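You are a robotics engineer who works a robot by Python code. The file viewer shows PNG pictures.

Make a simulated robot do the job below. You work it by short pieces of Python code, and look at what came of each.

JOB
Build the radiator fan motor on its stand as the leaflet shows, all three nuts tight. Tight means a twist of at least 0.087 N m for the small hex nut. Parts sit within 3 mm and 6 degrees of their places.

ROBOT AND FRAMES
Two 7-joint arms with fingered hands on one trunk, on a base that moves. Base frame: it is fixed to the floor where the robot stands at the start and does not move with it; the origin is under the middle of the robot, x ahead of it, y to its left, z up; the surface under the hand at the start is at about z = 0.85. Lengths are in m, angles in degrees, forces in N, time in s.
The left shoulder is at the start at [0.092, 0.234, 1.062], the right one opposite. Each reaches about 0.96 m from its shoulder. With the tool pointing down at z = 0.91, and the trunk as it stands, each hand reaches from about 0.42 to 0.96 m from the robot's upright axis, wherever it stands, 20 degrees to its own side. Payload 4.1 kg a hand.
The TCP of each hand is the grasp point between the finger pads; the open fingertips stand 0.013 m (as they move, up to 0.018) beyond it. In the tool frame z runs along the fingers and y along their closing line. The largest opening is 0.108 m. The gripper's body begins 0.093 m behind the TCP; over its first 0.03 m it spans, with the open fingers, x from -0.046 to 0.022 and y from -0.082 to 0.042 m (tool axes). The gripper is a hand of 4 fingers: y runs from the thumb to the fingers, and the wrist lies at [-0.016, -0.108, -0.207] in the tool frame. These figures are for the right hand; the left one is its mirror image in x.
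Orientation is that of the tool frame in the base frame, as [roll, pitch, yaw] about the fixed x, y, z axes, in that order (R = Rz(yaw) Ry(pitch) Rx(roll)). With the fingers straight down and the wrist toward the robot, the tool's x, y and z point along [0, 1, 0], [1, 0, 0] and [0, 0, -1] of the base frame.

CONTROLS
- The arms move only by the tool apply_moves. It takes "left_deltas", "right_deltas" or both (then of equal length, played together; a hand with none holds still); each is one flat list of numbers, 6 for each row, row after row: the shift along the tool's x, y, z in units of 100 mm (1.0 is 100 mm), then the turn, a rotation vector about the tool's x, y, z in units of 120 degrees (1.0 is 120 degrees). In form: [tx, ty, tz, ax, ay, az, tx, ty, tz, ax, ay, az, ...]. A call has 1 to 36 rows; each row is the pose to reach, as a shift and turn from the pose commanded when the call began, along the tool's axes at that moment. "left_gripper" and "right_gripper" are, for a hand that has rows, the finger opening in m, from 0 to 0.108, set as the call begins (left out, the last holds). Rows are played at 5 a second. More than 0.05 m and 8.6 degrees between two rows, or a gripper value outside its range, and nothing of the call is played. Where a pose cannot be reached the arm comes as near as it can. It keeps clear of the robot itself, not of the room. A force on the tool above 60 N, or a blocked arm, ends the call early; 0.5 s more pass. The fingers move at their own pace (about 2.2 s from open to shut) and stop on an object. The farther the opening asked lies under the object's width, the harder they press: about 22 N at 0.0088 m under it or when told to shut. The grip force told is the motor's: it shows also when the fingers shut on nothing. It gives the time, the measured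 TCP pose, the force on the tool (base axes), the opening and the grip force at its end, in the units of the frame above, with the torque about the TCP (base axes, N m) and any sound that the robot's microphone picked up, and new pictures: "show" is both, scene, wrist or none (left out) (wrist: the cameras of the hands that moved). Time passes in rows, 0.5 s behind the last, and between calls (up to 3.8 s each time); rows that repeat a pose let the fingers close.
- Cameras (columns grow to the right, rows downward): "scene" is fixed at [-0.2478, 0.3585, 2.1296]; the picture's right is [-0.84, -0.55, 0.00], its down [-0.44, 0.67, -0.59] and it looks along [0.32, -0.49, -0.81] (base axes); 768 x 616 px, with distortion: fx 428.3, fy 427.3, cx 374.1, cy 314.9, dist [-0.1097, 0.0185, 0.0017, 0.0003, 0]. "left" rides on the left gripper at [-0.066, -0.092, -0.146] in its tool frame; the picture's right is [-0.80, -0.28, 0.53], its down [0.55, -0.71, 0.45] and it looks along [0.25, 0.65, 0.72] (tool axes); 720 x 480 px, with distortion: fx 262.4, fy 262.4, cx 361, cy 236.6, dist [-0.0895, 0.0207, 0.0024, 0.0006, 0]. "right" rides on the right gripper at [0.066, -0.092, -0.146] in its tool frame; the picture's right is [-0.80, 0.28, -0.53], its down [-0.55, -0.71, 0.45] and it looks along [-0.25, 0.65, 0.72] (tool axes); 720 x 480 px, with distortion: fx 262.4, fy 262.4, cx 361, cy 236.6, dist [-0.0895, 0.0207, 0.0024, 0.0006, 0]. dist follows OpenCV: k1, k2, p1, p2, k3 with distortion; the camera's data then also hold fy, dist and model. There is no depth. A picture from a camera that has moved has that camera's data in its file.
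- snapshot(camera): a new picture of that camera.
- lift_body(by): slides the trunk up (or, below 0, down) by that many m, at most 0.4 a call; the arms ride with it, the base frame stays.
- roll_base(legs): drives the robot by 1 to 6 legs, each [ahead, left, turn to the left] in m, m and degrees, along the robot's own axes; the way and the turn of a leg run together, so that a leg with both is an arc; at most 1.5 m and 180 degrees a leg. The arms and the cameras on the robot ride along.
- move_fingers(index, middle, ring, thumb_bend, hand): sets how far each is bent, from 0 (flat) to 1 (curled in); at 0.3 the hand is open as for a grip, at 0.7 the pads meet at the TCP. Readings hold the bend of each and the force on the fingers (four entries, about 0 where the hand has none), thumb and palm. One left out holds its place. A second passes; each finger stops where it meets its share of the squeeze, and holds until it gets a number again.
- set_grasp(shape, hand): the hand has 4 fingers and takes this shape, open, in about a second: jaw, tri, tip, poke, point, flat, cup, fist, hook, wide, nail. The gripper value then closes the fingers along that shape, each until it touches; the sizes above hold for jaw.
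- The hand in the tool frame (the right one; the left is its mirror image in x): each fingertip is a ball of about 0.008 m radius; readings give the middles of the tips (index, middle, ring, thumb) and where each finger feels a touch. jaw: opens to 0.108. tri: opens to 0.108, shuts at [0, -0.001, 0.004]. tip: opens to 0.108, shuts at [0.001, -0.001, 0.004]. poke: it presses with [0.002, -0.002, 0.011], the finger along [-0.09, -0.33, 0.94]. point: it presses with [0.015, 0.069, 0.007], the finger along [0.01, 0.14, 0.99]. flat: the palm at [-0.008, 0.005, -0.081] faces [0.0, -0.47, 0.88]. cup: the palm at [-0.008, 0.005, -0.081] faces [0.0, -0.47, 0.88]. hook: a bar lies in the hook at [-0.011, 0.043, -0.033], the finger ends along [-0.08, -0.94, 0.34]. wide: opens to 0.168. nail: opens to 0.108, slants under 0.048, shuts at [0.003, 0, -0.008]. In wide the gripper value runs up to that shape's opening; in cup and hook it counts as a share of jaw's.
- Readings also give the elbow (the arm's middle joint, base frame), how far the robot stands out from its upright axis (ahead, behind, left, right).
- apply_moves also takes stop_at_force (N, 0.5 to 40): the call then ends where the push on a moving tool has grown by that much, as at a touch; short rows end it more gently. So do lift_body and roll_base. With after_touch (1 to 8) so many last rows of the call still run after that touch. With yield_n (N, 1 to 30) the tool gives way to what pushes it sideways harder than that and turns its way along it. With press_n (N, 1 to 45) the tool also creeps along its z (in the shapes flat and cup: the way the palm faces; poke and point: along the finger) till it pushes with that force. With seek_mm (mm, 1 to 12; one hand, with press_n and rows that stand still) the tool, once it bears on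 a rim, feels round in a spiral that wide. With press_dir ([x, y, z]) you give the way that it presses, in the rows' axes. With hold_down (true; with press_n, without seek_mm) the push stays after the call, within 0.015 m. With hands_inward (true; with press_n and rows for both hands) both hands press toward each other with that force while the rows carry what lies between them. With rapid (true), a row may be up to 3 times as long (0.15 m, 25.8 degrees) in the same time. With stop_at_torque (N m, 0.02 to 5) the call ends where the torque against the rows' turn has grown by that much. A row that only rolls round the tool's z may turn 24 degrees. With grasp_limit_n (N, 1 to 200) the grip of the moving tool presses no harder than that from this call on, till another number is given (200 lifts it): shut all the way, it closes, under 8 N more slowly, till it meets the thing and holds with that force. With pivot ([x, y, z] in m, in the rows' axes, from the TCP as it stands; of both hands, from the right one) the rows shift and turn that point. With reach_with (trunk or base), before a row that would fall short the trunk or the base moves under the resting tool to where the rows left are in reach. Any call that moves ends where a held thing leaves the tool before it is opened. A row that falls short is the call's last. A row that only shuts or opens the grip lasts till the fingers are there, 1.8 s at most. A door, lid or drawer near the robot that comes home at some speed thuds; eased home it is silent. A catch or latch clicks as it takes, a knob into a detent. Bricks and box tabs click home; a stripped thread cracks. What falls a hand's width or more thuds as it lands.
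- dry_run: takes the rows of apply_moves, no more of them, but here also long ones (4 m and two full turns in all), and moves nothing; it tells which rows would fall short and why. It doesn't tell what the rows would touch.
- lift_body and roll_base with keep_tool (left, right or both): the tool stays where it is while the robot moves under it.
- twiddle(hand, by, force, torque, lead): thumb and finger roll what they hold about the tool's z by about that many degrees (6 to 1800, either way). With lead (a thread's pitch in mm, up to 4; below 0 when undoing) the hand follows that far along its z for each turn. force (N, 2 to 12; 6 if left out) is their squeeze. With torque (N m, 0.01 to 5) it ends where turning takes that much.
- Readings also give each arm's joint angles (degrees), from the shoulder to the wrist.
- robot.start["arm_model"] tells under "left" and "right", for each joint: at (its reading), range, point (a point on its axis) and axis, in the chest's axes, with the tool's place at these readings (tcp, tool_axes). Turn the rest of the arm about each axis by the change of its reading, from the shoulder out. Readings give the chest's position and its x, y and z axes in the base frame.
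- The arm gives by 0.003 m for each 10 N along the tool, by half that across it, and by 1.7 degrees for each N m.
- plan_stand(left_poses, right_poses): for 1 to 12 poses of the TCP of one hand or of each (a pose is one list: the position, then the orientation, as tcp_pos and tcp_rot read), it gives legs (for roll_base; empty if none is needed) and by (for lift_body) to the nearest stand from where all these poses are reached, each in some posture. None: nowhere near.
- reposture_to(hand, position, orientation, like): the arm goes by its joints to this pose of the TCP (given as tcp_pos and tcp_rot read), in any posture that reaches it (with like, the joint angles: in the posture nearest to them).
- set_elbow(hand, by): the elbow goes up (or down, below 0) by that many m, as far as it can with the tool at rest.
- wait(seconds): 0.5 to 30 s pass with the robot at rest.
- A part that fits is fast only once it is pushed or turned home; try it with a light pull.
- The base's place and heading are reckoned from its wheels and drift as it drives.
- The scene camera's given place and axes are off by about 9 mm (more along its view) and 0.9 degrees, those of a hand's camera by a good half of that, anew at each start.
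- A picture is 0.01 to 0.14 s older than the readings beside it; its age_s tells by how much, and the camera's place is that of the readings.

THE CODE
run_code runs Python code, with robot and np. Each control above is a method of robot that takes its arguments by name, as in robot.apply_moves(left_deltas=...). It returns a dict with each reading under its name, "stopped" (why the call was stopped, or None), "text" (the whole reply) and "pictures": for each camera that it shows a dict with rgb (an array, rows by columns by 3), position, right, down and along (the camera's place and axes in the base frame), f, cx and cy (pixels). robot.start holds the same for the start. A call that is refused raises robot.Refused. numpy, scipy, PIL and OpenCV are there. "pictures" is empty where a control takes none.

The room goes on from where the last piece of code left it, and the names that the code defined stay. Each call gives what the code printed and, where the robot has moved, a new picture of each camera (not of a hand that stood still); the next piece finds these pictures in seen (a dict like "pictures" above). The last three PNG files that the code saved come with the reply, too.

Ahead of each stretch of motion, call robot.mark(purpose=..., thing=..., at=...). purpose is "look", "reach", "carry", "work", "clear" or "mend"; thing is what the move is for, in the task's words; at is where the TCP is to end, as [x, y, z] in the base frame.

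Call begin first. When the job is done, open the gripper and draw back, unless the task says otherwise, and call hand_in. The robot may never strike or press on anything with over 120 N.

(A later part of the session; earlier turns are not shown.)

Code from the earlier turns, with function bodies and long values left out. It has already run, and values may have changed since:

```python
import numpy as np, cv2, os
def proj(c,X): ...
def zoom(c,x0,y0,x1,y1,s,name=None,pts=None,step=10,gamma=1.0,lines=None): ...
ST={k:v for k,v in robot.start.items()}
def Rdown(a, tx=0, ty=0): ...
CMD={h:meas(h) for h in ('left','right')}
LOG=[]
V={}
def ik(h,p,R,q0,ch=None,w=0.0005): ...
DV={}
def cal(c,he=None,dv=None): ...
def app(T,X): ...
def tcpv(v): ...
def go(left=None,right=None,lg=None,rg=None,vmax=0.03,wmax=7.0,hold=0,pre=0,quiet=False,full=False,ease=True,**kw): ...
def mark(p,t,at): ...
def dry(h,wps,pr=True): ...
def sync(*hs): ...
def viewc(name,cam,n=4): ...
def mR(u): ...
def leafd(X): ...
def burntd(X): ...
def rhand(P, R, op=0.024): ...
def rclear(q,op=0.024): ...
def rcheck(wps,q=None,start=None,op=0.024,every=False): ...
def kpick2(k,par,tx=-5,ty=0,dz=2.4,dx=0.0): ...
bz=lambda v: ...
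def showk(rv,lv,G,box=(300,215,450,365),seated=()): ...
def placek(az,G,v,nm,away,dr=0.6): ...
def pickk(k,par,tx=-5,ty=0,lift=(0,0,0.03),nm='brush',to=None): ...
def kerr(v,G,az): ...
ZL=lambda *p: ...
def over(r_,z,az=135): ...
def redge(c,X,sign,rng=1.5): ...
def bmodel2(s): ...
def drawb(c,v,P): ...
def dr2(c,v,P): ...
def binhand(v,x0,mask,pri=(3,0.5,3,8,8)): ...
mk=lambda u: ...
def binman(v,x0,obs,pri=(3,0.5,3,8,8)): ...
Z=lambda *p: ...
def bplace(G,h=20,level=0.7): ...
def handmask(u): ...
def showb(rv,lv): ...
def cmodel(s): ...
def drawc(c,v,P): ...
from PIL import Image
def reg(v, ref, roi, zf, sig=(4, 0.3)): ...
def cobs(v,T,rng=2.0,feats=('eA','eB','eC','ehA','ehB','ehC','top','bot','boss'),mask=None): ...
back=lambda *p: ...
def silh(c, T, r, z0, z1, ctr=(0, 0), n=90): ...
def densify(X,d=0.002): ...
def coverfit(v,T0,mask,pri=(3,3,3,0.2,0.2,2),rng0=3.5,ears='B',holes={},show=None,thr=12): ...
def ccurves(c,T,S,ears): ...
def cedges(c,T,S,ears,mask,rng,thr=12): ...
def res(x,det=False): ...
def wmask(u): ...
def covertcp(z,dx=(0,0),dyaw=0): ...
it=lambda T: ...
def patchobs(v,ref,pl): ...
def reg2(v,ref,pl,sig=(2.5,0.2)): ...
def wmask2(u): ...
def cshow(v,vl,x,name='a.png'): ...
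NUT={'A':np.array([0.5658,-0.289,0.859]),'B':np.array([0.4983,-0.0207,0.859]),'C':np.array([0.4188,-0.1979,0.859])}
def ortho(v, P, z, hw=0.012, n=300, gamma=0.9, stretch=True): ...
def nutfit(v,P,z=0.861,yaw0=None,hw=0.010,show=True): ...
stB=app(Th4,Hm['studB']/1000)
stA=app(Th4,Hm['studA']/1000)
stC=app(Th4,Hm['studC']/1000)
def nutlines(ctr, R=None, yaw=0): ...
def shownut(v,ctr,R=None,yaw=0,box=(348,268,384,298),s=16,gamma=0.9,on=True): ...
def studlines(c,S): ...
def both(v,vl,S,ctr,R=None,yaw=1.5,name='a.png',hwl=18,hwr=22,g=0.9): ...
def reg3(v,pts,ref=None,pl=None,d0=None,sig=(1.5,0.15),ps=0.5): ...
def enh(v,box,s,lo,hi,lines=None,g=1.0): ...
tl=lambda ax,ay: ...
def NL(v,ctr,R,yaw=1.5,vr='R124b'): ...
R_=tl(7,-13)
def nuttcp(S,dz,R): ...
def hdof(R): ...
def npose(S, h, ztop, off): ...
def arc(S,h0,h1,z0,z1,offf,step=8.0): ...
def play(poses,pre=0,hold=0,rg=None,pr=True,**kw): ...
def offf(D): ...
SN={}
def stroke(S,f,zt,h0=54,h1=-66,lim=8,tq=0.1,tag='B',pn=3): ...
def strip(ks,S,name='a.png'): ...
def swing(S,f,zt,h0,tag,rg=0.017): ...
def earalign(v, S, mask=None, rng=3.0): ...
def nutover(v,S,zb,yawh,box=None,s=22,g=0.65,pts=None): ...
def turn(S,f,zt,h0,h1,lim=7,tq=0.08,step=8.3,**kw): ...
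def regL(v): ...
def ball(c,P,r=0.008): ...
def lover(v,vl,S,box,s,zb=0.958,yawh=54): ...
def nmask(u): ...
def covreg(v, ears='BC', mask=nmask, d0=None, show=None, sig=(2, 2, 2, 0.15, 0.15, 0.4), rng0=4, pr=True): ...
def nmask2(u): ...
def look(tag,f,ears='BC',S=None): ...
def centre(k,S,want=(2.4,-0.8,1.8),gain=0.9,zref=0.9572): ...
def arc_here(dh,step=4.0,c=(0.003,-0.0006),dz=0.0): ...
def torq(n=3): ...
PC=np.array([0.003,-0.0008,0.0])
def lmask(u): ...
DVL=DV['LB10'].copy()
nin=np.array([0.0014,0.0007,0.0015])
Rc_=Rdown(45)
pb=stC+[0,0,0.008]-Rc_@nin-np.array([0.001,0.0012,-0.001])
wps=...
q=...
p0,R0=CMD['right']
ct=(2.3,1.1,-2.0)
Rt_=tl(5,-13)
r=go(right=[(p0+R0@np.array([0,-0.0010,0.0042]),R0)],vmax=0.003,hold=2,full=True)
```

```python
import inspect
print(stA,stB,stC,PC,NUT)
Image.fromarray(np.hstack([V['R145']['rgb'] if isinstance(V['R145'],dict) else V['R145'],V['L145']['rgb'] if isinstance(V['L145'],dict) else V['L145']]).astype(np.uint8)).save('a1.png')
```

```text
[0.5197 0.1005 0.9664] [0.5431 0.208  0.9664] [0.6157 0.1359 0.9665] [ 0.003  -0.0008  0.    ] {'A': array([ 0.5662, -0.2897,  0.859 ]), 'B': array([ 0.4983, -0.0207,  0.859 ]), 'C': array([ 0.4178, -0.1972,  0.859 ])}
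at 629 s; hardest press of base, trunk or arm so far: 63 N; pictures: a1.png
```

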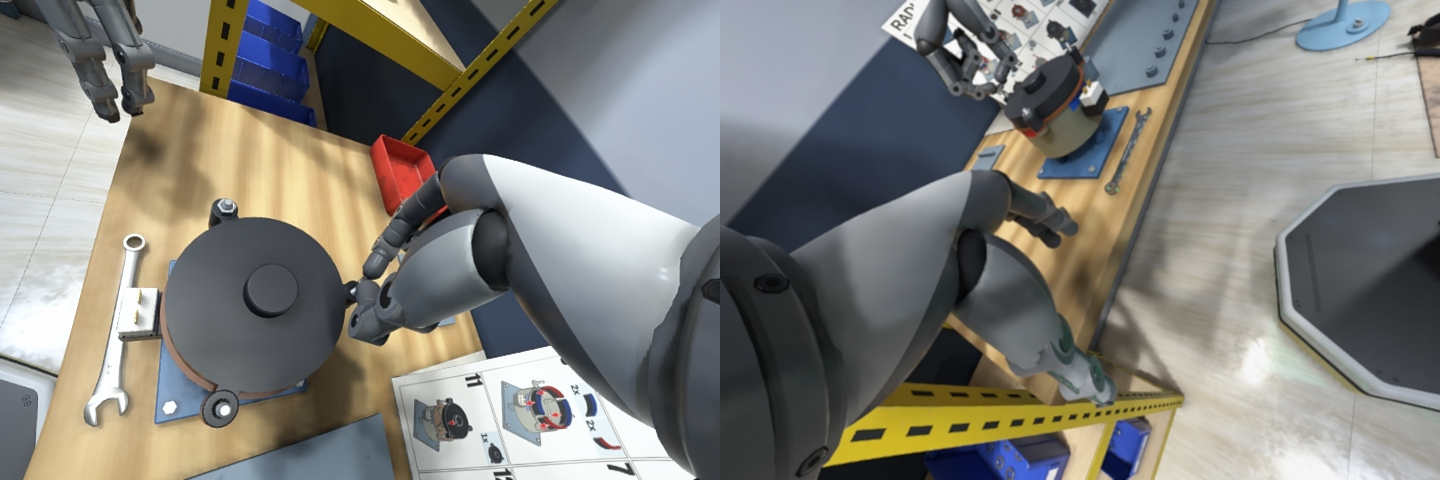

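```python
both('R145','L145',stC,(2.3,1.1,-2),None,name='a2.png')
for r in LOG[-62:]:
    try: print(r['time_s'],r['right_tcp_pos'],round(r['right_tcp_rot'][2]-90,1),r['right_opening'],r['right_gripper_force'],r['right_force'],r['right_wrist_torque'],(r.get('stopped') or '')[:60])
    except Exception as e: pass
print(DV['R145'],DV['L145'])
```

```text
nut underside - stud top (mm) [-0.23  0.44  2.07]
463.6 [0.5409, 0.2055, 0.9636] -66.1 0.0034 8.0 [-0.7, -1.5, 5.0] [0.0, -0.01, 0.03] 
469.1 [0.5438, 0.2059, 0.9619] 53.8 0.0166 0.0 [0.1, -0.1, -0.7] [-0.04, 0.01, 0.02] 
470.6 [0.5455, 0.2064, 0.9635] 53.7 0.004 4.6 [0.1, -0.1, 2.3] [0.01, 0.0, 0.0] 
474.5 [0.5413, 0.2058, 0.9634] -65.9 0.0027 7.5 [-1.7, 1.7, 5.0] [0.0, -0.01, 0.0] 
480.2 [0.5446, 0.2069, 0.9614] 54.1 0.0167 0.1 [-1.2, 0.4, -0.1] [-0.01, -0.06, -0.03] 
481.7 [0.5447, 0.2056, 0.9629] 54.1 0.0039 5.5 [-0.1, -0.7, 2.4] [-0.01, 0.02, -0.04] 
485.5 [0.5411, 0.2066, 0.9625] -66.0 0.0033 8.3 [-0.9, 0.3, 5.1] [0.01, 0.03, -0.04] 
491.2 [0.5461, 0.2066, 0.9614] 54.1 0.0165 0.0 [0.0, 0.0, -0.2] [-0.02, 0.01, 0.03] 
492.9 [0.5452, 0.2063, 0.9626] 54.0 0.0036 5.0 [-0.7, -1.6, 1.6] [-0.02, 0.0, 0.0] 
496.8 [0.5416, 0.2053, 0.9628] -65.8 0.0021 8.7 [-2.7, 1.2, 2.6] [0.01, 0.01, 0.02] 
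501.8 [0.5449, 0.2069, 0.9619] 54.0 0.017 0.0 [-0.4, 0.7, 0.5] [0.01, 0.01, 0.01] 
503.4 [0.545, 0.2062, 0.9627] 54.0 0.0032 5.5 [-0.7, 0.0, 3.1] [-0.04, 0.02, -0.01] 
507.2 [0.5421, 0.2053, 0.9635] -66.0 0.0025 8.2 [-2.2, 0.4, 2.0] [-0.02, 0.0, -0.02] 
512.2 [0.5436, 0.2068, 0.9613] 54.2 0.0174 0.0 [0.3, -0.3, -0.8] [0.02, -0.01, 0.0] 
513.8 [0.5436, 0.2065, 0.9616] 54.0 0.005 5.0 [-0.7, -1.3, 2.7] [0.01, 0.0, 0.02] 
517.6 [0.5415, 0.2064, 0.9612] -66.0 0.0048 7.5 [-1.4, 0.8, 4.0] [0.01, 0.0, 0.02] 
523.5 [0.5434, 0.2059, 0.9611] 54.0 0.0169 0.1 [-0.5, 0.6, -0.2] [0.0, 0.01, -0.02] 
525.1 [0.5445, 0.2066, 0.9622] 54.0 0.0026 4.5 [-1.8, -1.7, 2.9] [0.02, -0.04, 0.01] 
529.0 [0.5404, 0.2065, 0.962] -66.2 0.0026 8.4 [0.5, 3.7, 5.2] [-0.01, 0.0, 0.01] 
534.8 [0.5447, 0.2051, 0.959] 53.8 0.0174 0.0 [1.1, -0.6, -0.4] [0.02, 0.02, 0.03] 
536.3 [0.5449, 0.2062, 0.9616] 53.7 0.0019 7.9 [1.0, -0.2, 2.0] [-0.01, -0.02, 0.0] 
540.0 [0.5407, 0.2053, 0.9629] -66.2 0.0003 8.1 [-1.5, 0.3, 6.1] [0.01, 0.0, -0.02] 
545.9 [0.5438, 0.2068, 0.9589] 54.0 0.0152 0.0 [-1.2, 0.2, -0.3] [0.02, -0.03, -0.01] 
547.2 [0.5429, 0.2067, 0.9606] 53.9 0.001 6.0 [-1.1, -1.6, 2.6] [-0.01, 0.05, 0.01] 
551.1 [0.541, 0.205, 0.963] -66.0 0.0003 8.2 [-0.9, -1.3, 6.4] [0.0, -0.08, -0.02] 
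557.6 [0.5451, 0.2056, 0.9579] 56.2 0.0157 0.0 [0.9, -0.1, -0.2] [0.0, -0.01, 0.0] 
558.9 [0.5448, 0.2058, 0.9604] 56.2 0.0002 7.0 [1.0, -1.6, 6.2] [0.02, 0.02, 0.03] 
562.7 [0.5407, 0.2042, 0.9593] -65.8 0.0004 6.9 [0.6, 2.7, 4.4] [0.01, 0.0, 0.03] 
568.8 [0.5435, 0.2067, 0.9577] 54.0 0.017 0.0 [-0.9, -0.5, -0.6] [0.0, 0.01, 0.0] 
570.0 [0.5442, 0.2073, 0.9597] 54.0 0.0017 7.0 [0.2, -0.1, 3.3] [-0.02, 0.01, -0.01] 
574.0 [0.5413, 0.2052, 0.9612] -66.2 0.0005 6.3 [-1.0, -0.4, 7.6] [0.01, -0.02, 0.01] 
579.5 [0.5444, 0.2061, 0.9592] 54.2 0.0168 0.1 [1.0, 0.1, -0.1] [-0.02, 0.01, -0.04] 
581.8 [0.5417, 0.2095, 0.9575] 54.0 0.0003 12.3 [-9.9, 6.0, 7.9] [0.44, 0.16, 0.03] 
582.9 [0.5451, 0.2063, 0.9566] 53.9 0.0185 0.1 [0.5, -1.3, 2.0] [-0.01, 0.0, -0.04] 
583.7 [0.5448, 0.2072, 0.9593] 62.8 0.0181 0.0 [0.0, 0.3, -0.5] [0.0, 0.01, 0.01] 
584.3 [0.5464, 0.2052, 0.9604] 62.7 0.0181 0.1 [0.3, 0.1, -0.4] [-0.01, -0.01, 0.0] 
586.6 [0.5459, 0.2051, 0.9615] 62.7 0.0 10.1 [2.4, -0.5, 3.4] [-0.01, 0.0, -0.04] 
591.1 [0.5406, 0.2042, 0.9624] -16.9 0.0 9.4 [-1.9, 1.8, 7.7] [0.04, -0.03, 0.02] 
591.6 [0.5406, 0.2042, 0.9624] -16.9 0.0 10.0 [-3.0, 1.4, 7.5] [0.03, -0.04, 0.02] 
592.1 [0.5406, 0.2042, 0.9624] -16.9 0.0 9.7 [-2.9, 1.3, 8.1] [0.05, -0.02, 0.04] 
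595.3 [0.5436, 0.2019, 0.9593] 4.1 0.0179 0.1 [-1.2, -0.1, 0.1] [-0.02, 0.02, 0.0] 
596.2 [0.5428, 0.2025, 0.9593] 15.9 0.0179 0.0 [0.3, 0.0, -0.5] [0.01, 0.0, 0.0] 
598.3 [0.5433, 0.2031, 0.9608] 15.8 0.0002 8.5 [1.2, -0.6, 2.9] [-0.01, 0.01, -0.04] 
599.4 [0.5433, 0.2035, 0.9617] 6.1 0.0018 8.8 [0.4, -1.1, 4.5] [-0.05, 0.05, 0.02] 
599.9 [0.5429, 0.204, 0.9618] 6.0 0.0001 8.8 [-0.7, -0.7, 8.1] [0.07, -0.03, 0.0] 
600.4 [0.5429, 0.2039, 0.9618] 6.0 0.0001 9.0 [0.3, -1.4, 8.5] [0.06, 0.0, -0.03] 
601.5 [0.5426, 0.2013, 0.9604] -4.2 0.0001 8.9 [-1.1, -0.9, 7.4] [0.04, 0.01, 0.02] 
602.0 [0.5427, 0.2013, 0.9604] -4.2 0.0003 9.5 [-0.6, -1.9, 7.4] [0.06, -0.01, -0.03] 
602.5 [0.5427, 0.2013, 0.9604] -4.2 0.0003 9.1 [-0.9, -2.0, 6.6] [0.06, 0.02, 0.0] 
603.6 [0.5428, 0.2026, 0.9622] -13.8 0.001 9.1 [1.4, -2.2, 6.3] [0.04, -0.04, 0.02] 
604.2 [0.5429, 0.2025, 0.9622] -13.8 0.001 9.4 [0.5, -2.2, 7.0] [0.04, 0.04, 0.04] 
604.7 [0.5429, 0.2025, 0.9622] -13.8 0.001 9.3 [0.1, -1.8, 6.7] [0.1, 0.0, 0.01] 
605.6 [0.5405, 0.203, 0.9617] -23.8 0.001 8.7 [-0.3, -3.1, 5.8] [0.08, -0.02, 0.05] 
606.1 [0.5406, 0.2028, 0.9618] -23.8 0.001 8.6 [-0.8, -2.9, 5.4] [0.02, -0.04, 0.04] 
606.6 [0.5406, 0.2028, 0.9618] -23.8 0.001 8.6 [-0.7, -2.4, 6.1] [0.04, -0.01, 0.01] 
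615.3 [0.5637, -0.2925, 0.8753] -25.8 0.0213 0.1 [-0.2, 0.7, 0.2] [0.04, 0.02, 0.01] 
616.4 [0.5654, -0.2929, 0.8622] -25.8 0.0213 0.0 [-0.5, -0.3, -0.1] [-0.01, 0.0, -0.06] 
617.8 [0.5659, -0.2922, 0.8576] -25.8 0.0216 0.0 [-0.2, -0.2, 1.7] [0.04, 0.01, 0.0] 
619.9 [0.5655, -0.2921, 0.8579] -25.8 0.0048 5.0 [-0.2, 0.4, 3.2] [0.01, -0.01, 0.0] 
621.4 [0.566, -0.2929, 0.8877] -25.8 0.0039 4.8 [1.0, 0.4, -0.7] [0.01, 0.0, 0.0] 
627.5 [0.6158, 0.1331, 0.9784] 44.7 0.0038 5.5 [0.0, -0.1, -0.2] [-0.01, -0.02, 0.03] 
629.3 [0.6155, 0.1327, 0.9737] 44.7 0.0038 4.7 [0.2, -0.7, 0.2] [-0.01, 0.0, 0.01] 
[ 1.8221  1.4308 -1.2268 -0.0404 -0.2214  0.1412] [-1.9016  2.4091  0.4767 -0.0268 -0.2129  0.0422]
at 629 s; hardest press of base, trunk or arm so far: 63 N; pictures: a2.png
```

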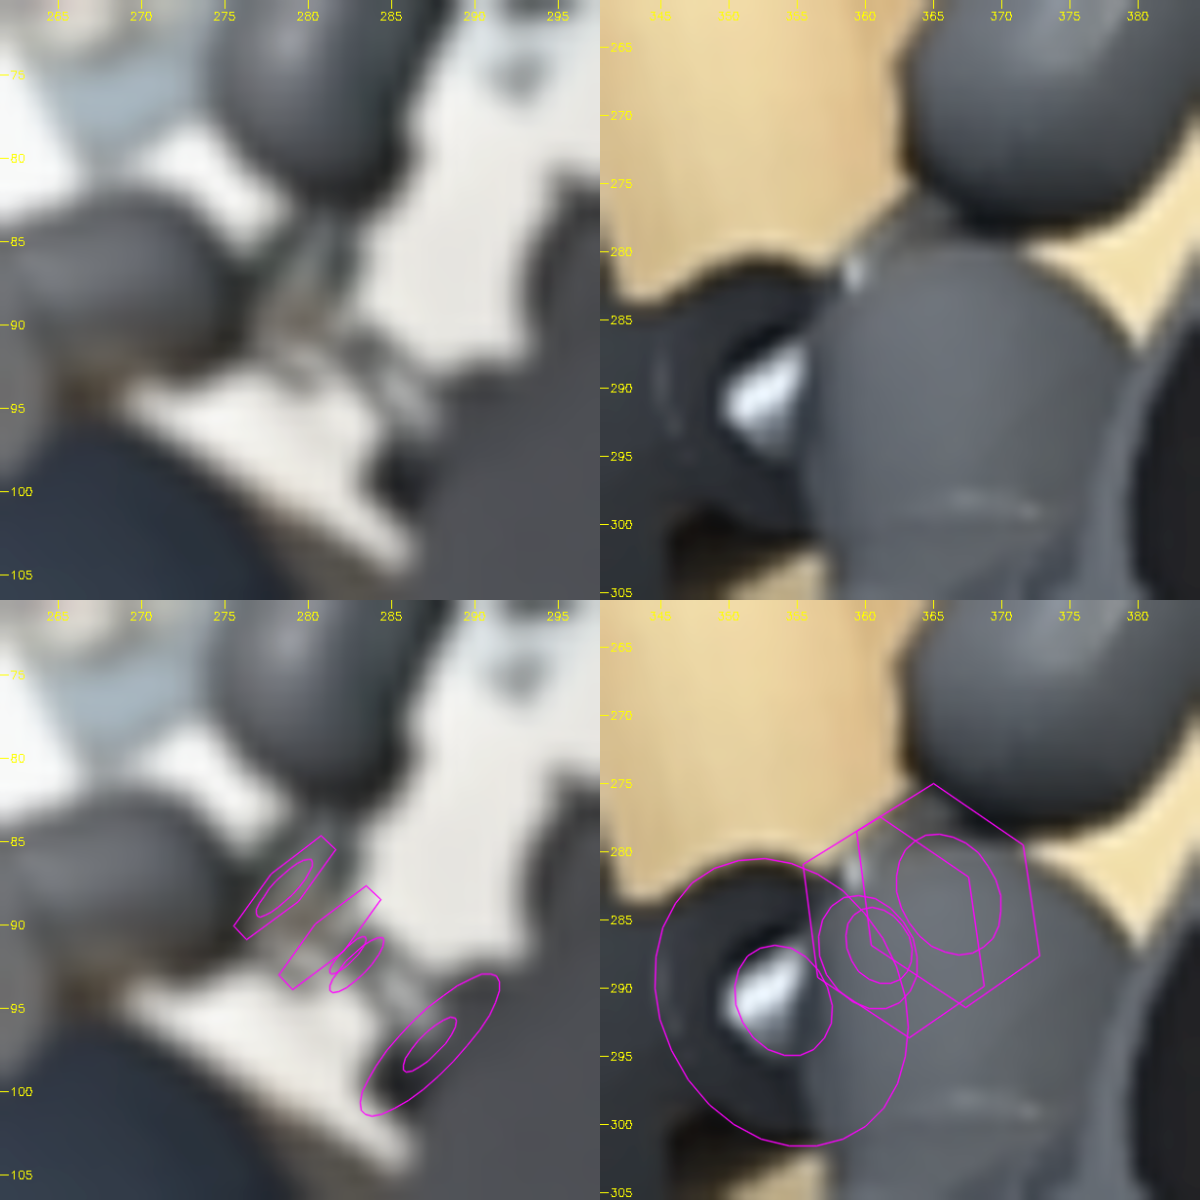

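```python
for r in LOG[-92:-61]:
    try: print(r['time_s'],r['right_tcp_pos'],round(r['right_tcp_rot'][2]-90,1),r['right_opening'],r['right_gripper_force'],r['right_force'],r['right_wrist_torque'],(r.get('stopped') or '')[:90],np.round(np.array(r['right_fingertips'])[[0,3]]*1000,1).tolist())
    except Exception as e: pass
print(robot.start['text'][:3000])
```

```text
376.7 [0.724, 0.3326, 0.8652] 34.4 0.124 0.0 [-0.3, -0.2, -0.2] [0.01, 0.01, 0.01]  [[8.3, 69.5, -1.2], [-7.6, -69.0, -3.3]]
378.8 [0.7227, 0.3338, 0.8662] 34.5 0.0996 20.1 [-0.8, 0.2, 1.3] [-0.11, 0.14, 0.02]  [[9.5, 53.8, 5.3], [-7.1, -58.0, 2.5]]
380.7 [0.7245, 0.3354, 0.8868] 34.5 0.0998 20.0 [-1.2, -0.4, -1.2] [-0.01, 0.0, 0.01]  [[9.5, 53.8, 5.3], [-7.1, -58.0, 2.5]]
385.0 [0.554, 0.1559, 0.993] 29.2 0.0999 19.9 [1.0, 0.5, -2.5] [0.03, -0.02, -0.03]  [[7.8, 54.1, 5.1], [-7.1, -58.0, 2.5]]
386.7 [0.5516, 0.1556, 0.9853] 29.4 0.099 19.9 [0.2, -0.2, -1.0] [0.01, -0.02, -0.02]  [[8.3, 54.0, 3.8], [-7.1, -58.0, 2.5]]
389.2 [0.5521, 0.1533, 0.9744] 29.7 0.0994 20.5 [0.0, 0.9, -2.1] [0.06, 0.01, 0.0]  [[8.7, 54.8, 4.7], [-7.1, -58.0, 2.5]]
392.5 [0.5509, 0.1547, 0.9594] 27.9 0.0959 20.3 [-1.2, 1.2, 1.9] [0.02, -0.18, -0.22] stopped in row 14 (right hand): the force on the tool changed by as much as was asked; the [[8.7, 51.1, 5.6], [-5.7, -54.0, 3.3]]
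396.5 [0.5515, 0.1554, 0.9578] 29.4 0.1214 0.0 [-0.7, -0.3, 0.1] [-0.02, 0.0, 0.01]  [[9.5, 69.3, 0.1], [-7.8, -68.3, -2.1]]
399.6 [0.4994, -0.0217, 0.9378] 14.0 0.1214 0.1 [-0.2, 0.7, 0.1] [0.02, -0.05, 0.01]  [[8.8, 67.9, -0.7], [-7.8, -68.3, -2.1]]
400.5 [0.4994, -0.0215, 0.9375] 14.0 0.1005 0.1 [0.7, -0.4, -0.7] [-0.03, -0.01, -0.01]  [[-0.4, 61.4, 3.6], [-6.9, -60.8, 1.6]]
408.1 [0.4986, -0.0259, 0.8747] 14.0 0.0211 0.1 [-0.3, -0.5, -0.5] [0.02, 0.03, -0.03]  [[1.8, 17.6, -7.7], [-0.6, -18.4, -9.1]]
409.2 [0.4979, -0.0246, 0.8617] 14.0 0.0218 0.1 [0.0, 0.0, -0.3] [0.0, -0.01, 0.01]  [[1.6, 18.1, -6.7], [-0.6, -18.4, -9.1]]
410.4 [0.4986, -0.0252, 0.858] 14.0 0.0215 0.1 [-0.1, -0.2, 1.9] [0.03, -0.03, -0.02]  [[1.6, 18.1, -6.7], [-0.6, -18.4, -9.1]]
412.9 [0.4986, -0.025, 0.8585] 14.0 0.0042 5.3 [0.1, -0.5, 2.2] [0.03, 0.0, 0.0]  [[3.2, 7.8, -8.2], [2.3, -12.1, -8.2]]
414.5 [0.4976, -0.0241, 0.8873] 14.0 0.0032 3.0 [-1.2, 0.1, 0.1] [0.0, 0.0, -0.02]  [[2.9, 9.0, -6.7], [1.8, -11.3, -9.2]]
418.8 [0.5442, 0.2043, 0.9808] 13.0 0.0033 3.1 [0.1, -0.3, -0.5] [-0.02, 0.01, -0.01]  [[2.9, 9.0, -6.7], [1.8, -11.3, -9.2]]
419.8 [0.5434, 0.2051, 0.9741] 13.0 0.0033 2.9 [-0.2, 0.2, 0.2] [-0.01, -0.03, -0.02]  [[2.9, 9.0, -6.7], [1.8, -11.3, -9.2]]
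420.5 [0.5442, 0.2052, 0.9724] 13.0 0.0033 2.5 [0.6, 0.8, 0.2] [0.0, 0.04, 0.01]  [[2.9, 9.0, -6.7], [1.8, -11.3, -9.2]]
422.3 [0.5446, 0.2049, 0.9655] 13.0 0.0007 3.7 [1.6, 1.1, 0.0] [0.02, -0.01, -0.01] stopped in row 7 (right hand): the held thing left the tool; the commanded pose is now the [[3.1, 7.3, -7.9], [1.7, -7.9, -9.7]]
423.6 [0.5441, 0.2047, 0.9656] 13.0 0.0197 0.0 [-0.1, -0.5, 0.3] [-0.02, 0.01, 0.02]  [[1.9, 17.8, -7.9], [-0.2, -19.7, -9.1]]
424.6 [0.5453, 0.2052, 0.9636] 13.0 0.0155 0.0 [0.2, 0.5, 0.4] [0.02, -0.02, -0.01]  [[2.3, 15.0, -7.8], [1.2, -14.7, -9.7]]
437.9 [0.5432, 0.2064, 0.9675] -104.7 0.0002 5.8 [-0.4, -0.7, -0.1] [-0.01, 0.0, 0.05] the grip shut on nothing [[1.9, 6.1, -7.8], [3.3, -6.9, -9.9]]
440.4 [0.5431, 0.2065, 0.9677] -104.7 0.0215 0.1 [0.3, 0.6, 0.5] [0.0, 0.0, 0.01]  [[1.1, 18.8, -6.4], [0.1, -19.1, -8.8]]
445.7 [0.5458, 0.2062, 0.9651] 54.0 0.0215 0.1 [-0.6, 0.4, 0.3] [-0.03, 0.03, 0.02]  [[1.1, 18.8, -6.4], [0.1, -19.1, -8.8]]
446.1 [0.544, 0.2064, 0.9624] 53.9 0.0215 0.1 [0.7, 0.0, 0.8] [0.0, 0.0, -0.01]  [[1.1, 18.8, -6.4], [0.1, -19.1, -8.8]]
447.8 [0.5461, 0.2055, 0.9629] 53.9 0.0039 4.8 [1.0, 0.9, 2.6] [-0.02, -0.01, 0.01]  [[2.4, 8.9, -8.5], [1.9, -11.0, -9.2]]
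451.6 [0.5399, 0.2061, 0.9634] -66.0 0.0038 8.2 [1.4, 1.6, 8.0] [-0.01, -0.02, 0.0]  [[2.9, 9.3, -7.2], [1.9, -11.0, -9.2]]
453.9 [0.5401, 0.2057, 0.9639] -66.0 0.0184 0.0 [0.0, 0.0, 0.0] [-0.01, 0.03, -0.02]  [[1.4, 16.6, -7.2], [1.1, -17.0, -8.5]]
458.0 [0.5451, 0.2062, 0.9622] 54.0 0.0175 0.1 [0.1, 0.2, -0.3] [0.02, -0.03, 0.01]  [[1.4, 16.6, -7.2], [1.1, -17.0, -8.5]]
459.7 [0.5448, 0.2067, 0.9637] 54.0 0.0034 4.6 [-0.5, -0.3, 2.1] [0.02, -0.03, -0.02]  [[2.6, 9.2, -6.9], [2.3, -10.3, -10.1]]
463.6 [0.5409, 0.2055, 0.9636] -66.1 0.0034 8.0 [-0.7, -1.5, 5.0] [0.0, -0.01, 0.03]  [[2.6, 9.2, -6.9], [2.3, -10.3, -10.1]]
time_s: 0.0
left_tcp_pos: [0.6162, 0.2726, 1.1575]
left_tcp_rot: [-179.9, -0.1, 90.0]
left_force: [-0.2, -0.7, -0.5]
left_wrist_torque: [0.03, 0.01, -0.01]
left_opening: 0.1077
left_gripper_force: 0.1
left_shape: jaw
left_bend: [0.3, 0.3, 0.3, 0.3]
left_finger forces: [0.0, 0.0, 0.0, 0.0, 0.1, 0.0]
left_fingertips: [[-0.0096, 0.0611, 0.0037], [0.01, 0.0619, 0.0044], [0.0283, 0.0621, 0.0004], [0.0074, -0.0612, 0.0017]]
left_joint angles: [82.8, 65.7, -31.6, 110.9, 78.8, -108.1, 56.5]
left_elbow: [0.3574, 0.4999, 1.1374]
right_tcp_pos: [0.6415, -0.2553, 1.1069]
right_tcp_rot: [-179.9, 0.0, 90.0]
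right_force: [0.0, -0.2, 0.4]
right_wrist_torque: [0.0, -0.01, 0.03]
right_opening: 0.1079
right_gripper_force: 0.1
right_shape: jaw
right_bend: [0.3, 0.3, 0.3, 0.3]
right_finger forces: [0.0, 0.1, 0.1, 0.1, 0.0, 0.0]
right_fingertips: [[0.0092, 0.0611, 0.0047], [-0.0107, 0.0617, 0.004], [-0.0283, 0.0621, 0.0001], [-0.0071, -0.0614, 0.0025]]
right_joint angles: [85.8, 67.5, -41.0, 89.7, -104.0, 96.1, -142.3]
right_elbow: [0.3552, -0.502, 1.1484]
trunk travel left (down, up): [-0.55, 0.39]
robot x, y, heading: [-0.0012, -0.0002, -0.1]
stands out: [0.723, 0.289, 0.581, 0.581]
chest position: [0.0051, 0.0003, 1.0434]
chest axes: [[1.0, 0.0, -0.0043], [0.0, 1.0, 0.0], [0.0043, 0.0, 1.0]]
at 629 s; hardest press of base, trunk or arm so far: 63 N; pictures: none, as the robot has not moved
```

```python
p,R=CMD['right'];p2=p+[0.0002,-0.0003,0]
mark('carry','second hex nut onto its stud',p2-[0,0,0.007])
r=go(right=[(p2,R)],hold=6,press_n=3,full=True);sync('right');print(CMD['right'][0])
viewc('R146','right',12);viewc('L146','left',12);DV['L146']=DV['L145'].copy()
covreg('R146',ears='AB',mask=nmask2,d0=DV['R145'])
both('R146','L146',stC,(2.3,1.1,-2),None,name='a3.png')
```

```text
t 631.0 stopped: None
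  > right joints allow a turn about the tool's z of: [360.0, -10.0]
  > hardest press of base, trunk or arm so far: 63 N
  > stops so far: 1
right [0.6141, 0.1319, 0.966] [179.8, 0.0, 134.7] F [1.2, 0.5, 0.2] T [-0.04, 0.0, -0.03] open 0.0039 grip 5.1
   tips [[0.0027, 0.01, -0.0074], [-0.0086, -0.0028, -0.0626], [-0.0268, -0.0065, -0.0697], [0.0022, -0.0087, -0.0091]] ff [4.3, 0.0, 0.1, 0.1, 3.1, 0.0] bend [0.73, 1.0, 1.0, 0.3] 
   q [102.6, 48.3, -96.9, 100.8, -95.3, 38.8, -143.8] elbow [0.4535, -0.254, 1.2939]
   meas-cmd mm [0. 0. 0.] deg [0. 0. 0.] meanF [0.6, 0.37, 0.55] touch [[0.0, 0.0074, -0.0014], None, None, [-0.0009, -0.0025, -0.0013]]
[0.6146 0.132  0.967 ]
n104 0.13/0.23; n29 0.38/0.19; n49 -0.07/0.62; n38 -0.12/0.19; 
 R146 [ 1.56  1.59 -1.88 -0.14 -0.3   0.33] sd z 0.15 true z 0.9651 meas 0.9660 ear top in tool [[2.0, 1.4, 7.9]]
nut underside - stud top (mm) [-0.44  0.08 -4.37]
at 631 s; hardest press of base, trunk or arm so far: 63 N; pictures: scene, right, a3.png
```

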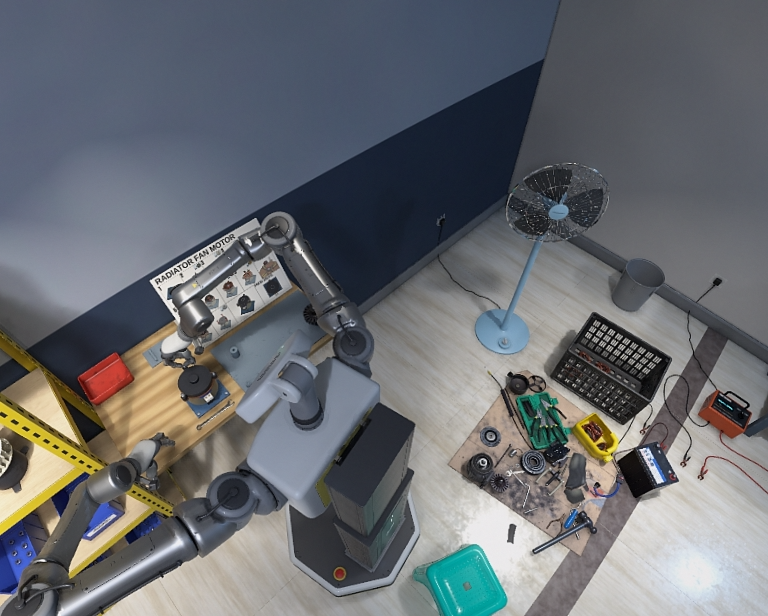

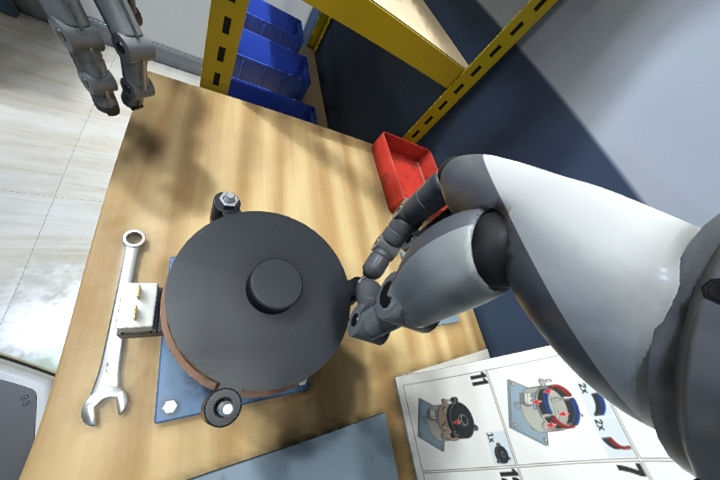

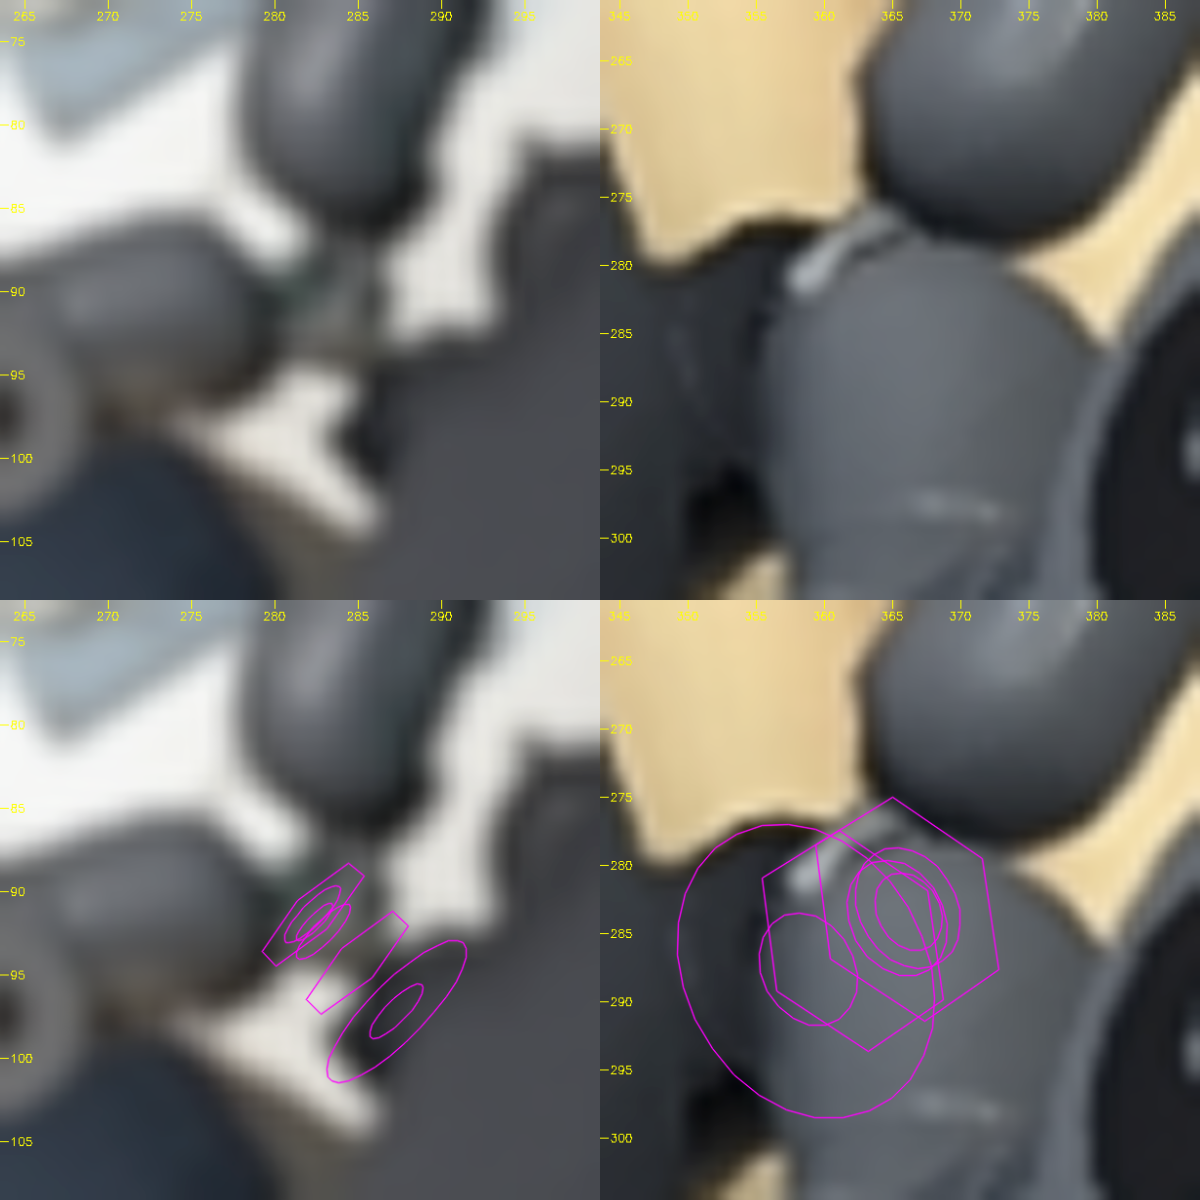

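```python
c=cal('L146');T=tcpv('R146')
L=[]
for z in (0,-0.005,-0.01,-0.015,-0.02,-0.03): L.append(proj(c,app(T,np.array([[0.0,y,z] for y in np.linspace(-0.07,0.04,12)]))))
for y in np.arange(-0.07,0.041,0.01): L.append(proj(c,app(T,np.array([[0.0,y,z] for z in np.linspace(-0.03,0,4)]))))
a=zoom(V['L146'],205,20,325,130,7,gamma=0.7,step=10)
b=zoom(V['L146'],205,20,325,130,7,gamma=0.7,step=10,lines=L)
Image.fromarray(np.hstack([a,b])).save('a4.png')
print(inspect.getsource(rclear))
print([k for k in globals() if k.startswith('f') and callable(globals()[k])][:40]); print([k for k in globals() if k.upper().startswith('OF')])
```

```text
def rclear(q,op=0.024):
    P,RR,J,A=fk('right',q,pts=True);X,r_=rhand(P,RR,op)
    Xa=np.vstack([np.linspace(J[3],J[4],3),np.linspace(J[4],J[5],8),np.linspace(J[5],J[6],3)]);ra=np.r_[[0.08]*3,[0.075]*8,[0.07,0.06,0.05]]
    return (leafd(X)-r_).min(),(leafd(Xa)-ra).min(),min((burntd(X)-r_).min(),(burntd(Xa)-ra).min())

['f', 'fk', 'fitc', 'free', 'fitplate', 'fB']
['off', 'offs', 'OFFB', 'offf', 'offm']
at 631 s; hardest press of base, trunk or arm so far: 63 N; pictures: a4.png
```

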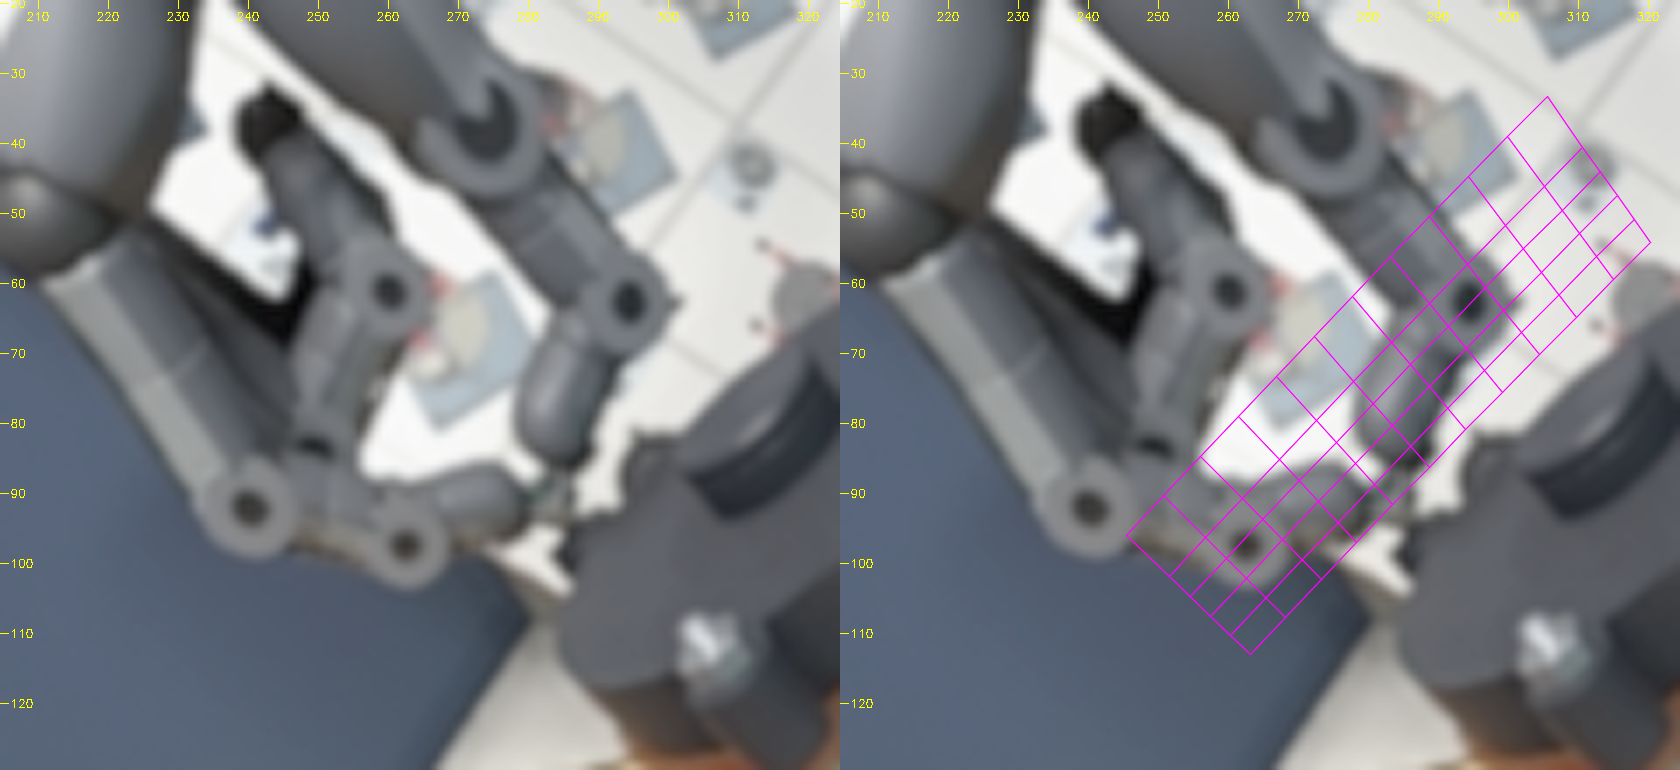

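```python
OFFC={45:[1.56,1.59,-1.88]};fC=offf(OFFC)
mark('work','second hex nut: run it down the stud',stC-[0,0,0.007])
PC0=PC.copy();PC=np.array([0.0021,0.0011,0])
ps=arc(stC,45,-75,0.9648,0.9640,fC,step=8.3);print(np.round((ps[0][0]-CMD['right'][0])*1000,1))
q=np.array(ST['right_joint angles'],float)
for p_,R_ in ps[::4]+ps[-1:]:
    q,e=ik('right',p_,R_,q);print(np.round(q),round(e,2),np.round(rclear(q),3))
r=play(ps,stop_at_torque=0.08)
k=look('C',fC,ears='AB')
strip([k],stC,'a5.png')
```

```text
[ 0.1 -0.  -0.4]
[ 104.   47.  -97.  101.  -99.   41. -135.] 0.0 [0.134 0.2   0.267]
[ 108.   41.  -98.  103. -110.   59.  -97.] 0.0 [0.126 0.226 0.294]
[ 111.   33.  -99.   98. -105.   76.  -70.] 0.0 [0.129 0.245 0.319]
[ 112.   25. -100.   86.  -94.   90.  -51.] 0.0 [0.129 0.251 0.329]
[ 110.   20. -101.   74.  -84.  100.  -36.] 0.0 [0.133 0.244 0.326]
[ 110.   20. -101.   74.  -84.  100.  -36.] 0.0 [0.133 0.244 0.326]
t 634.7 hd -75.0 z 0.9655 op 0.0001 g 5.6 F [-0.1, -0.7, 3.3] T [0.01, 0.02, -0.03] tips [[3.4, 10.0, -7.2], [1.8, -8.4, -7.8]] touch [[2.8, 6.7, 0.6], [2.3, -2.9, -0.3]]  
n41 -0.16/0.38; n43 0.02/0.22; n16 0.15/0.22; n6 0.23/0.10; 
 RC0 [ 0.    0.05 -1.2   0.05 -0.04  0.57] sd z 0.35 true z 0.9647 meas 0.9655 ear top in tool [[4.0, 0.1, 7.5]]
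at 635 s; hardest press of base, trunk or arm so far: 63 N; pictures: scene, right, a5.png
```

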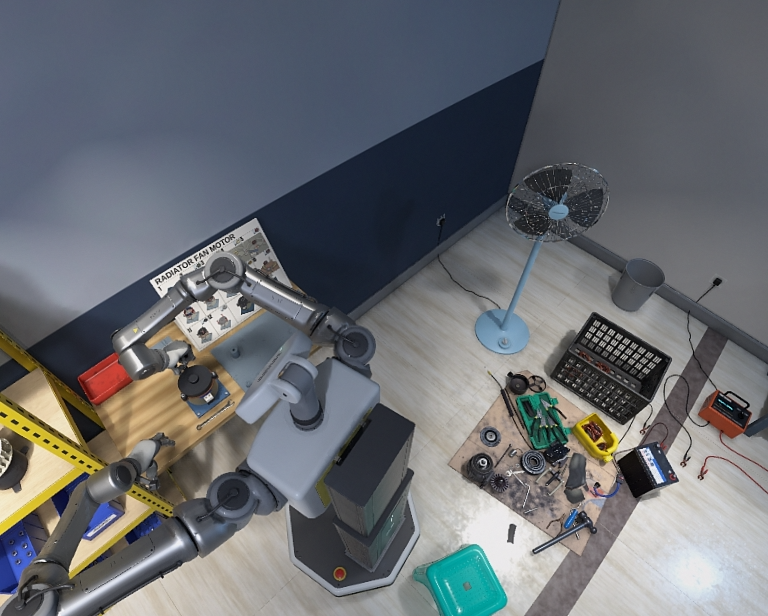

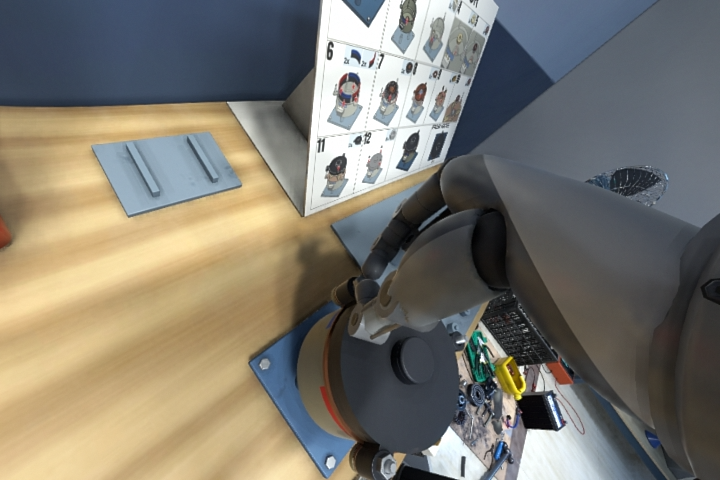

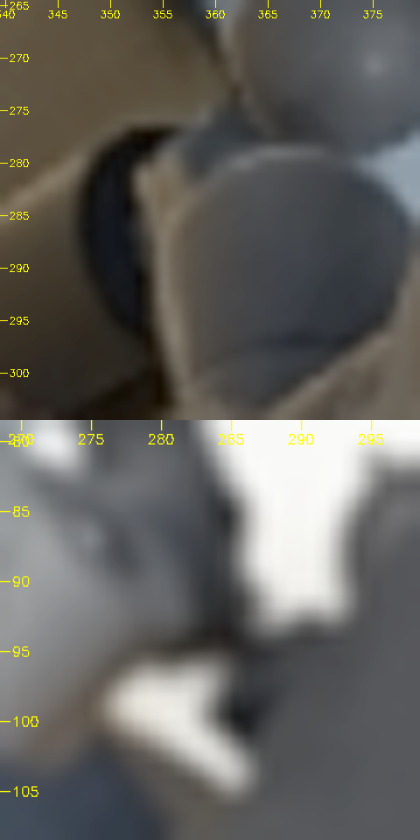

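```python
OFFC={-75:[0.0,0.05,-1.3],45:[1.56,1.59,-1.7]};fC=offf(OFFC);PC=np.array([0.0024,-0.0008,0])
def swing2(S,f,zt,h0,tag,rg=0.017,bump=0.0,hb=-12):
    h=hdof(CMD['right'][1]);z=CMD['right'][0][2]+f(h)[2]/1000
    ps=arc(S,h,h0,z,zt,f,step=8.3)
    ps=[(p+[0,0,bump*np.exp(-((hdof(R)-hb)/28)**2)],R) for p,R in ps[:-1]]+ps[-1:]
    r=play(ps,pre=1,rg=rg)
    k='%s%d'%(tag,len(SN.setdefault(tag,[])));SN[tag].append(k);viewc('R'+k,'right',12);viewc('L'+k,'left',12);DV['L'+k]=DV['L145'].copy();DV['R'+k]=np.r_[f(h0),0,0,0];return k
k=swing2(stC,fC,0.9622,45,'C')
covreg('R'+k,ears='AB',d0=DV['R'+k])
Image.fromarray(np.hstack([cv2.resize(nutover('R'+k,stC,0,45),(700,620)),cv2.resize(nutover('R'+k,stC,0.9615,45),(700,620)),cv2.resize(nutover('L'+k,stC,0.9615,45),(700,620))])).save('a6.png')
```

```text
t 639.9 hd 44.9 z 0.9639 op 0.0162 g 0.0 F [-0.2, -0.1, 0.0] T [-0.02, 0.01, -0.01] tips [[2.4, 16.7, -6.7], [1.1, -17.6, -8.6]] touch []  
n100 0.12/0.23; n30 0.32/0.38; n48 -0.12/0.52; n37 -0.08/0.19; 
 RC1 [ 2.19  1.57 -1.86 -0.03 -0.14  0.26] sd z 0.15 true z 0.9620 meas 0.9639 ear top in tool [[2.9, -1.2, 4.8]]
at 640 s; hardest press of base, trunk or arm so far: 63 N; pictures: scene, right
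```

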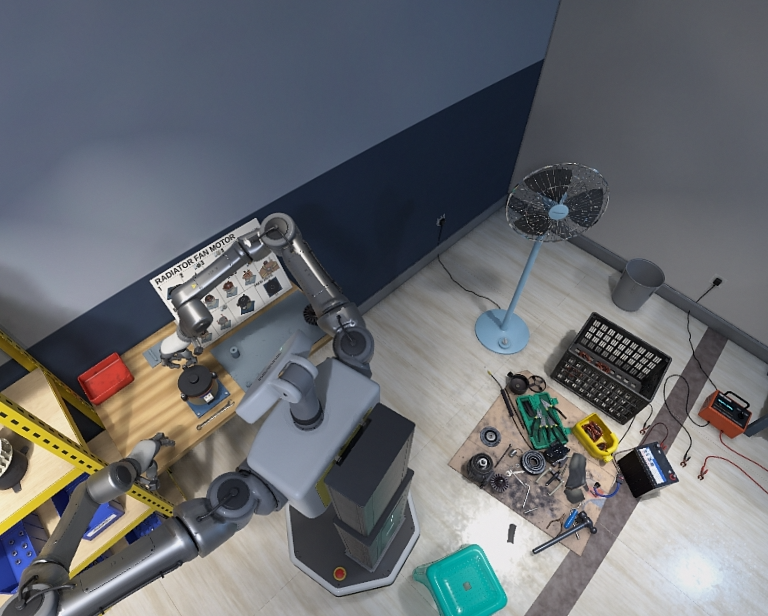

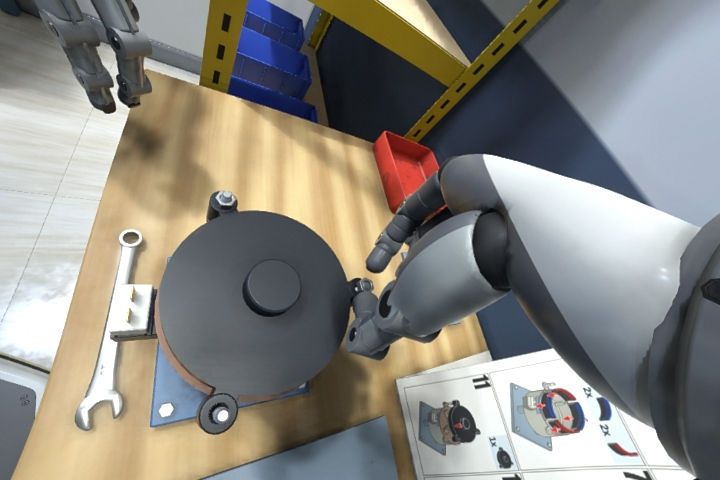

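View a6.png

```text
The path a6.png is not an absolute path, it should start with `/`. Maybe you meant /a6.png?
```

```python
Image.fromarray(np.vstack([np.hstack([cv2.resize(nutover(c_+k,stC,0,45),(640,560)),cv2.resize(nutover(c_+k,stC,0.9615,45),(640,560))]) for c_ in 'RL'])).save('b6.png')
```

```text
at 640 s; hardest press of base, trunk or arm so far: 63 N; pictures: b6.png
```

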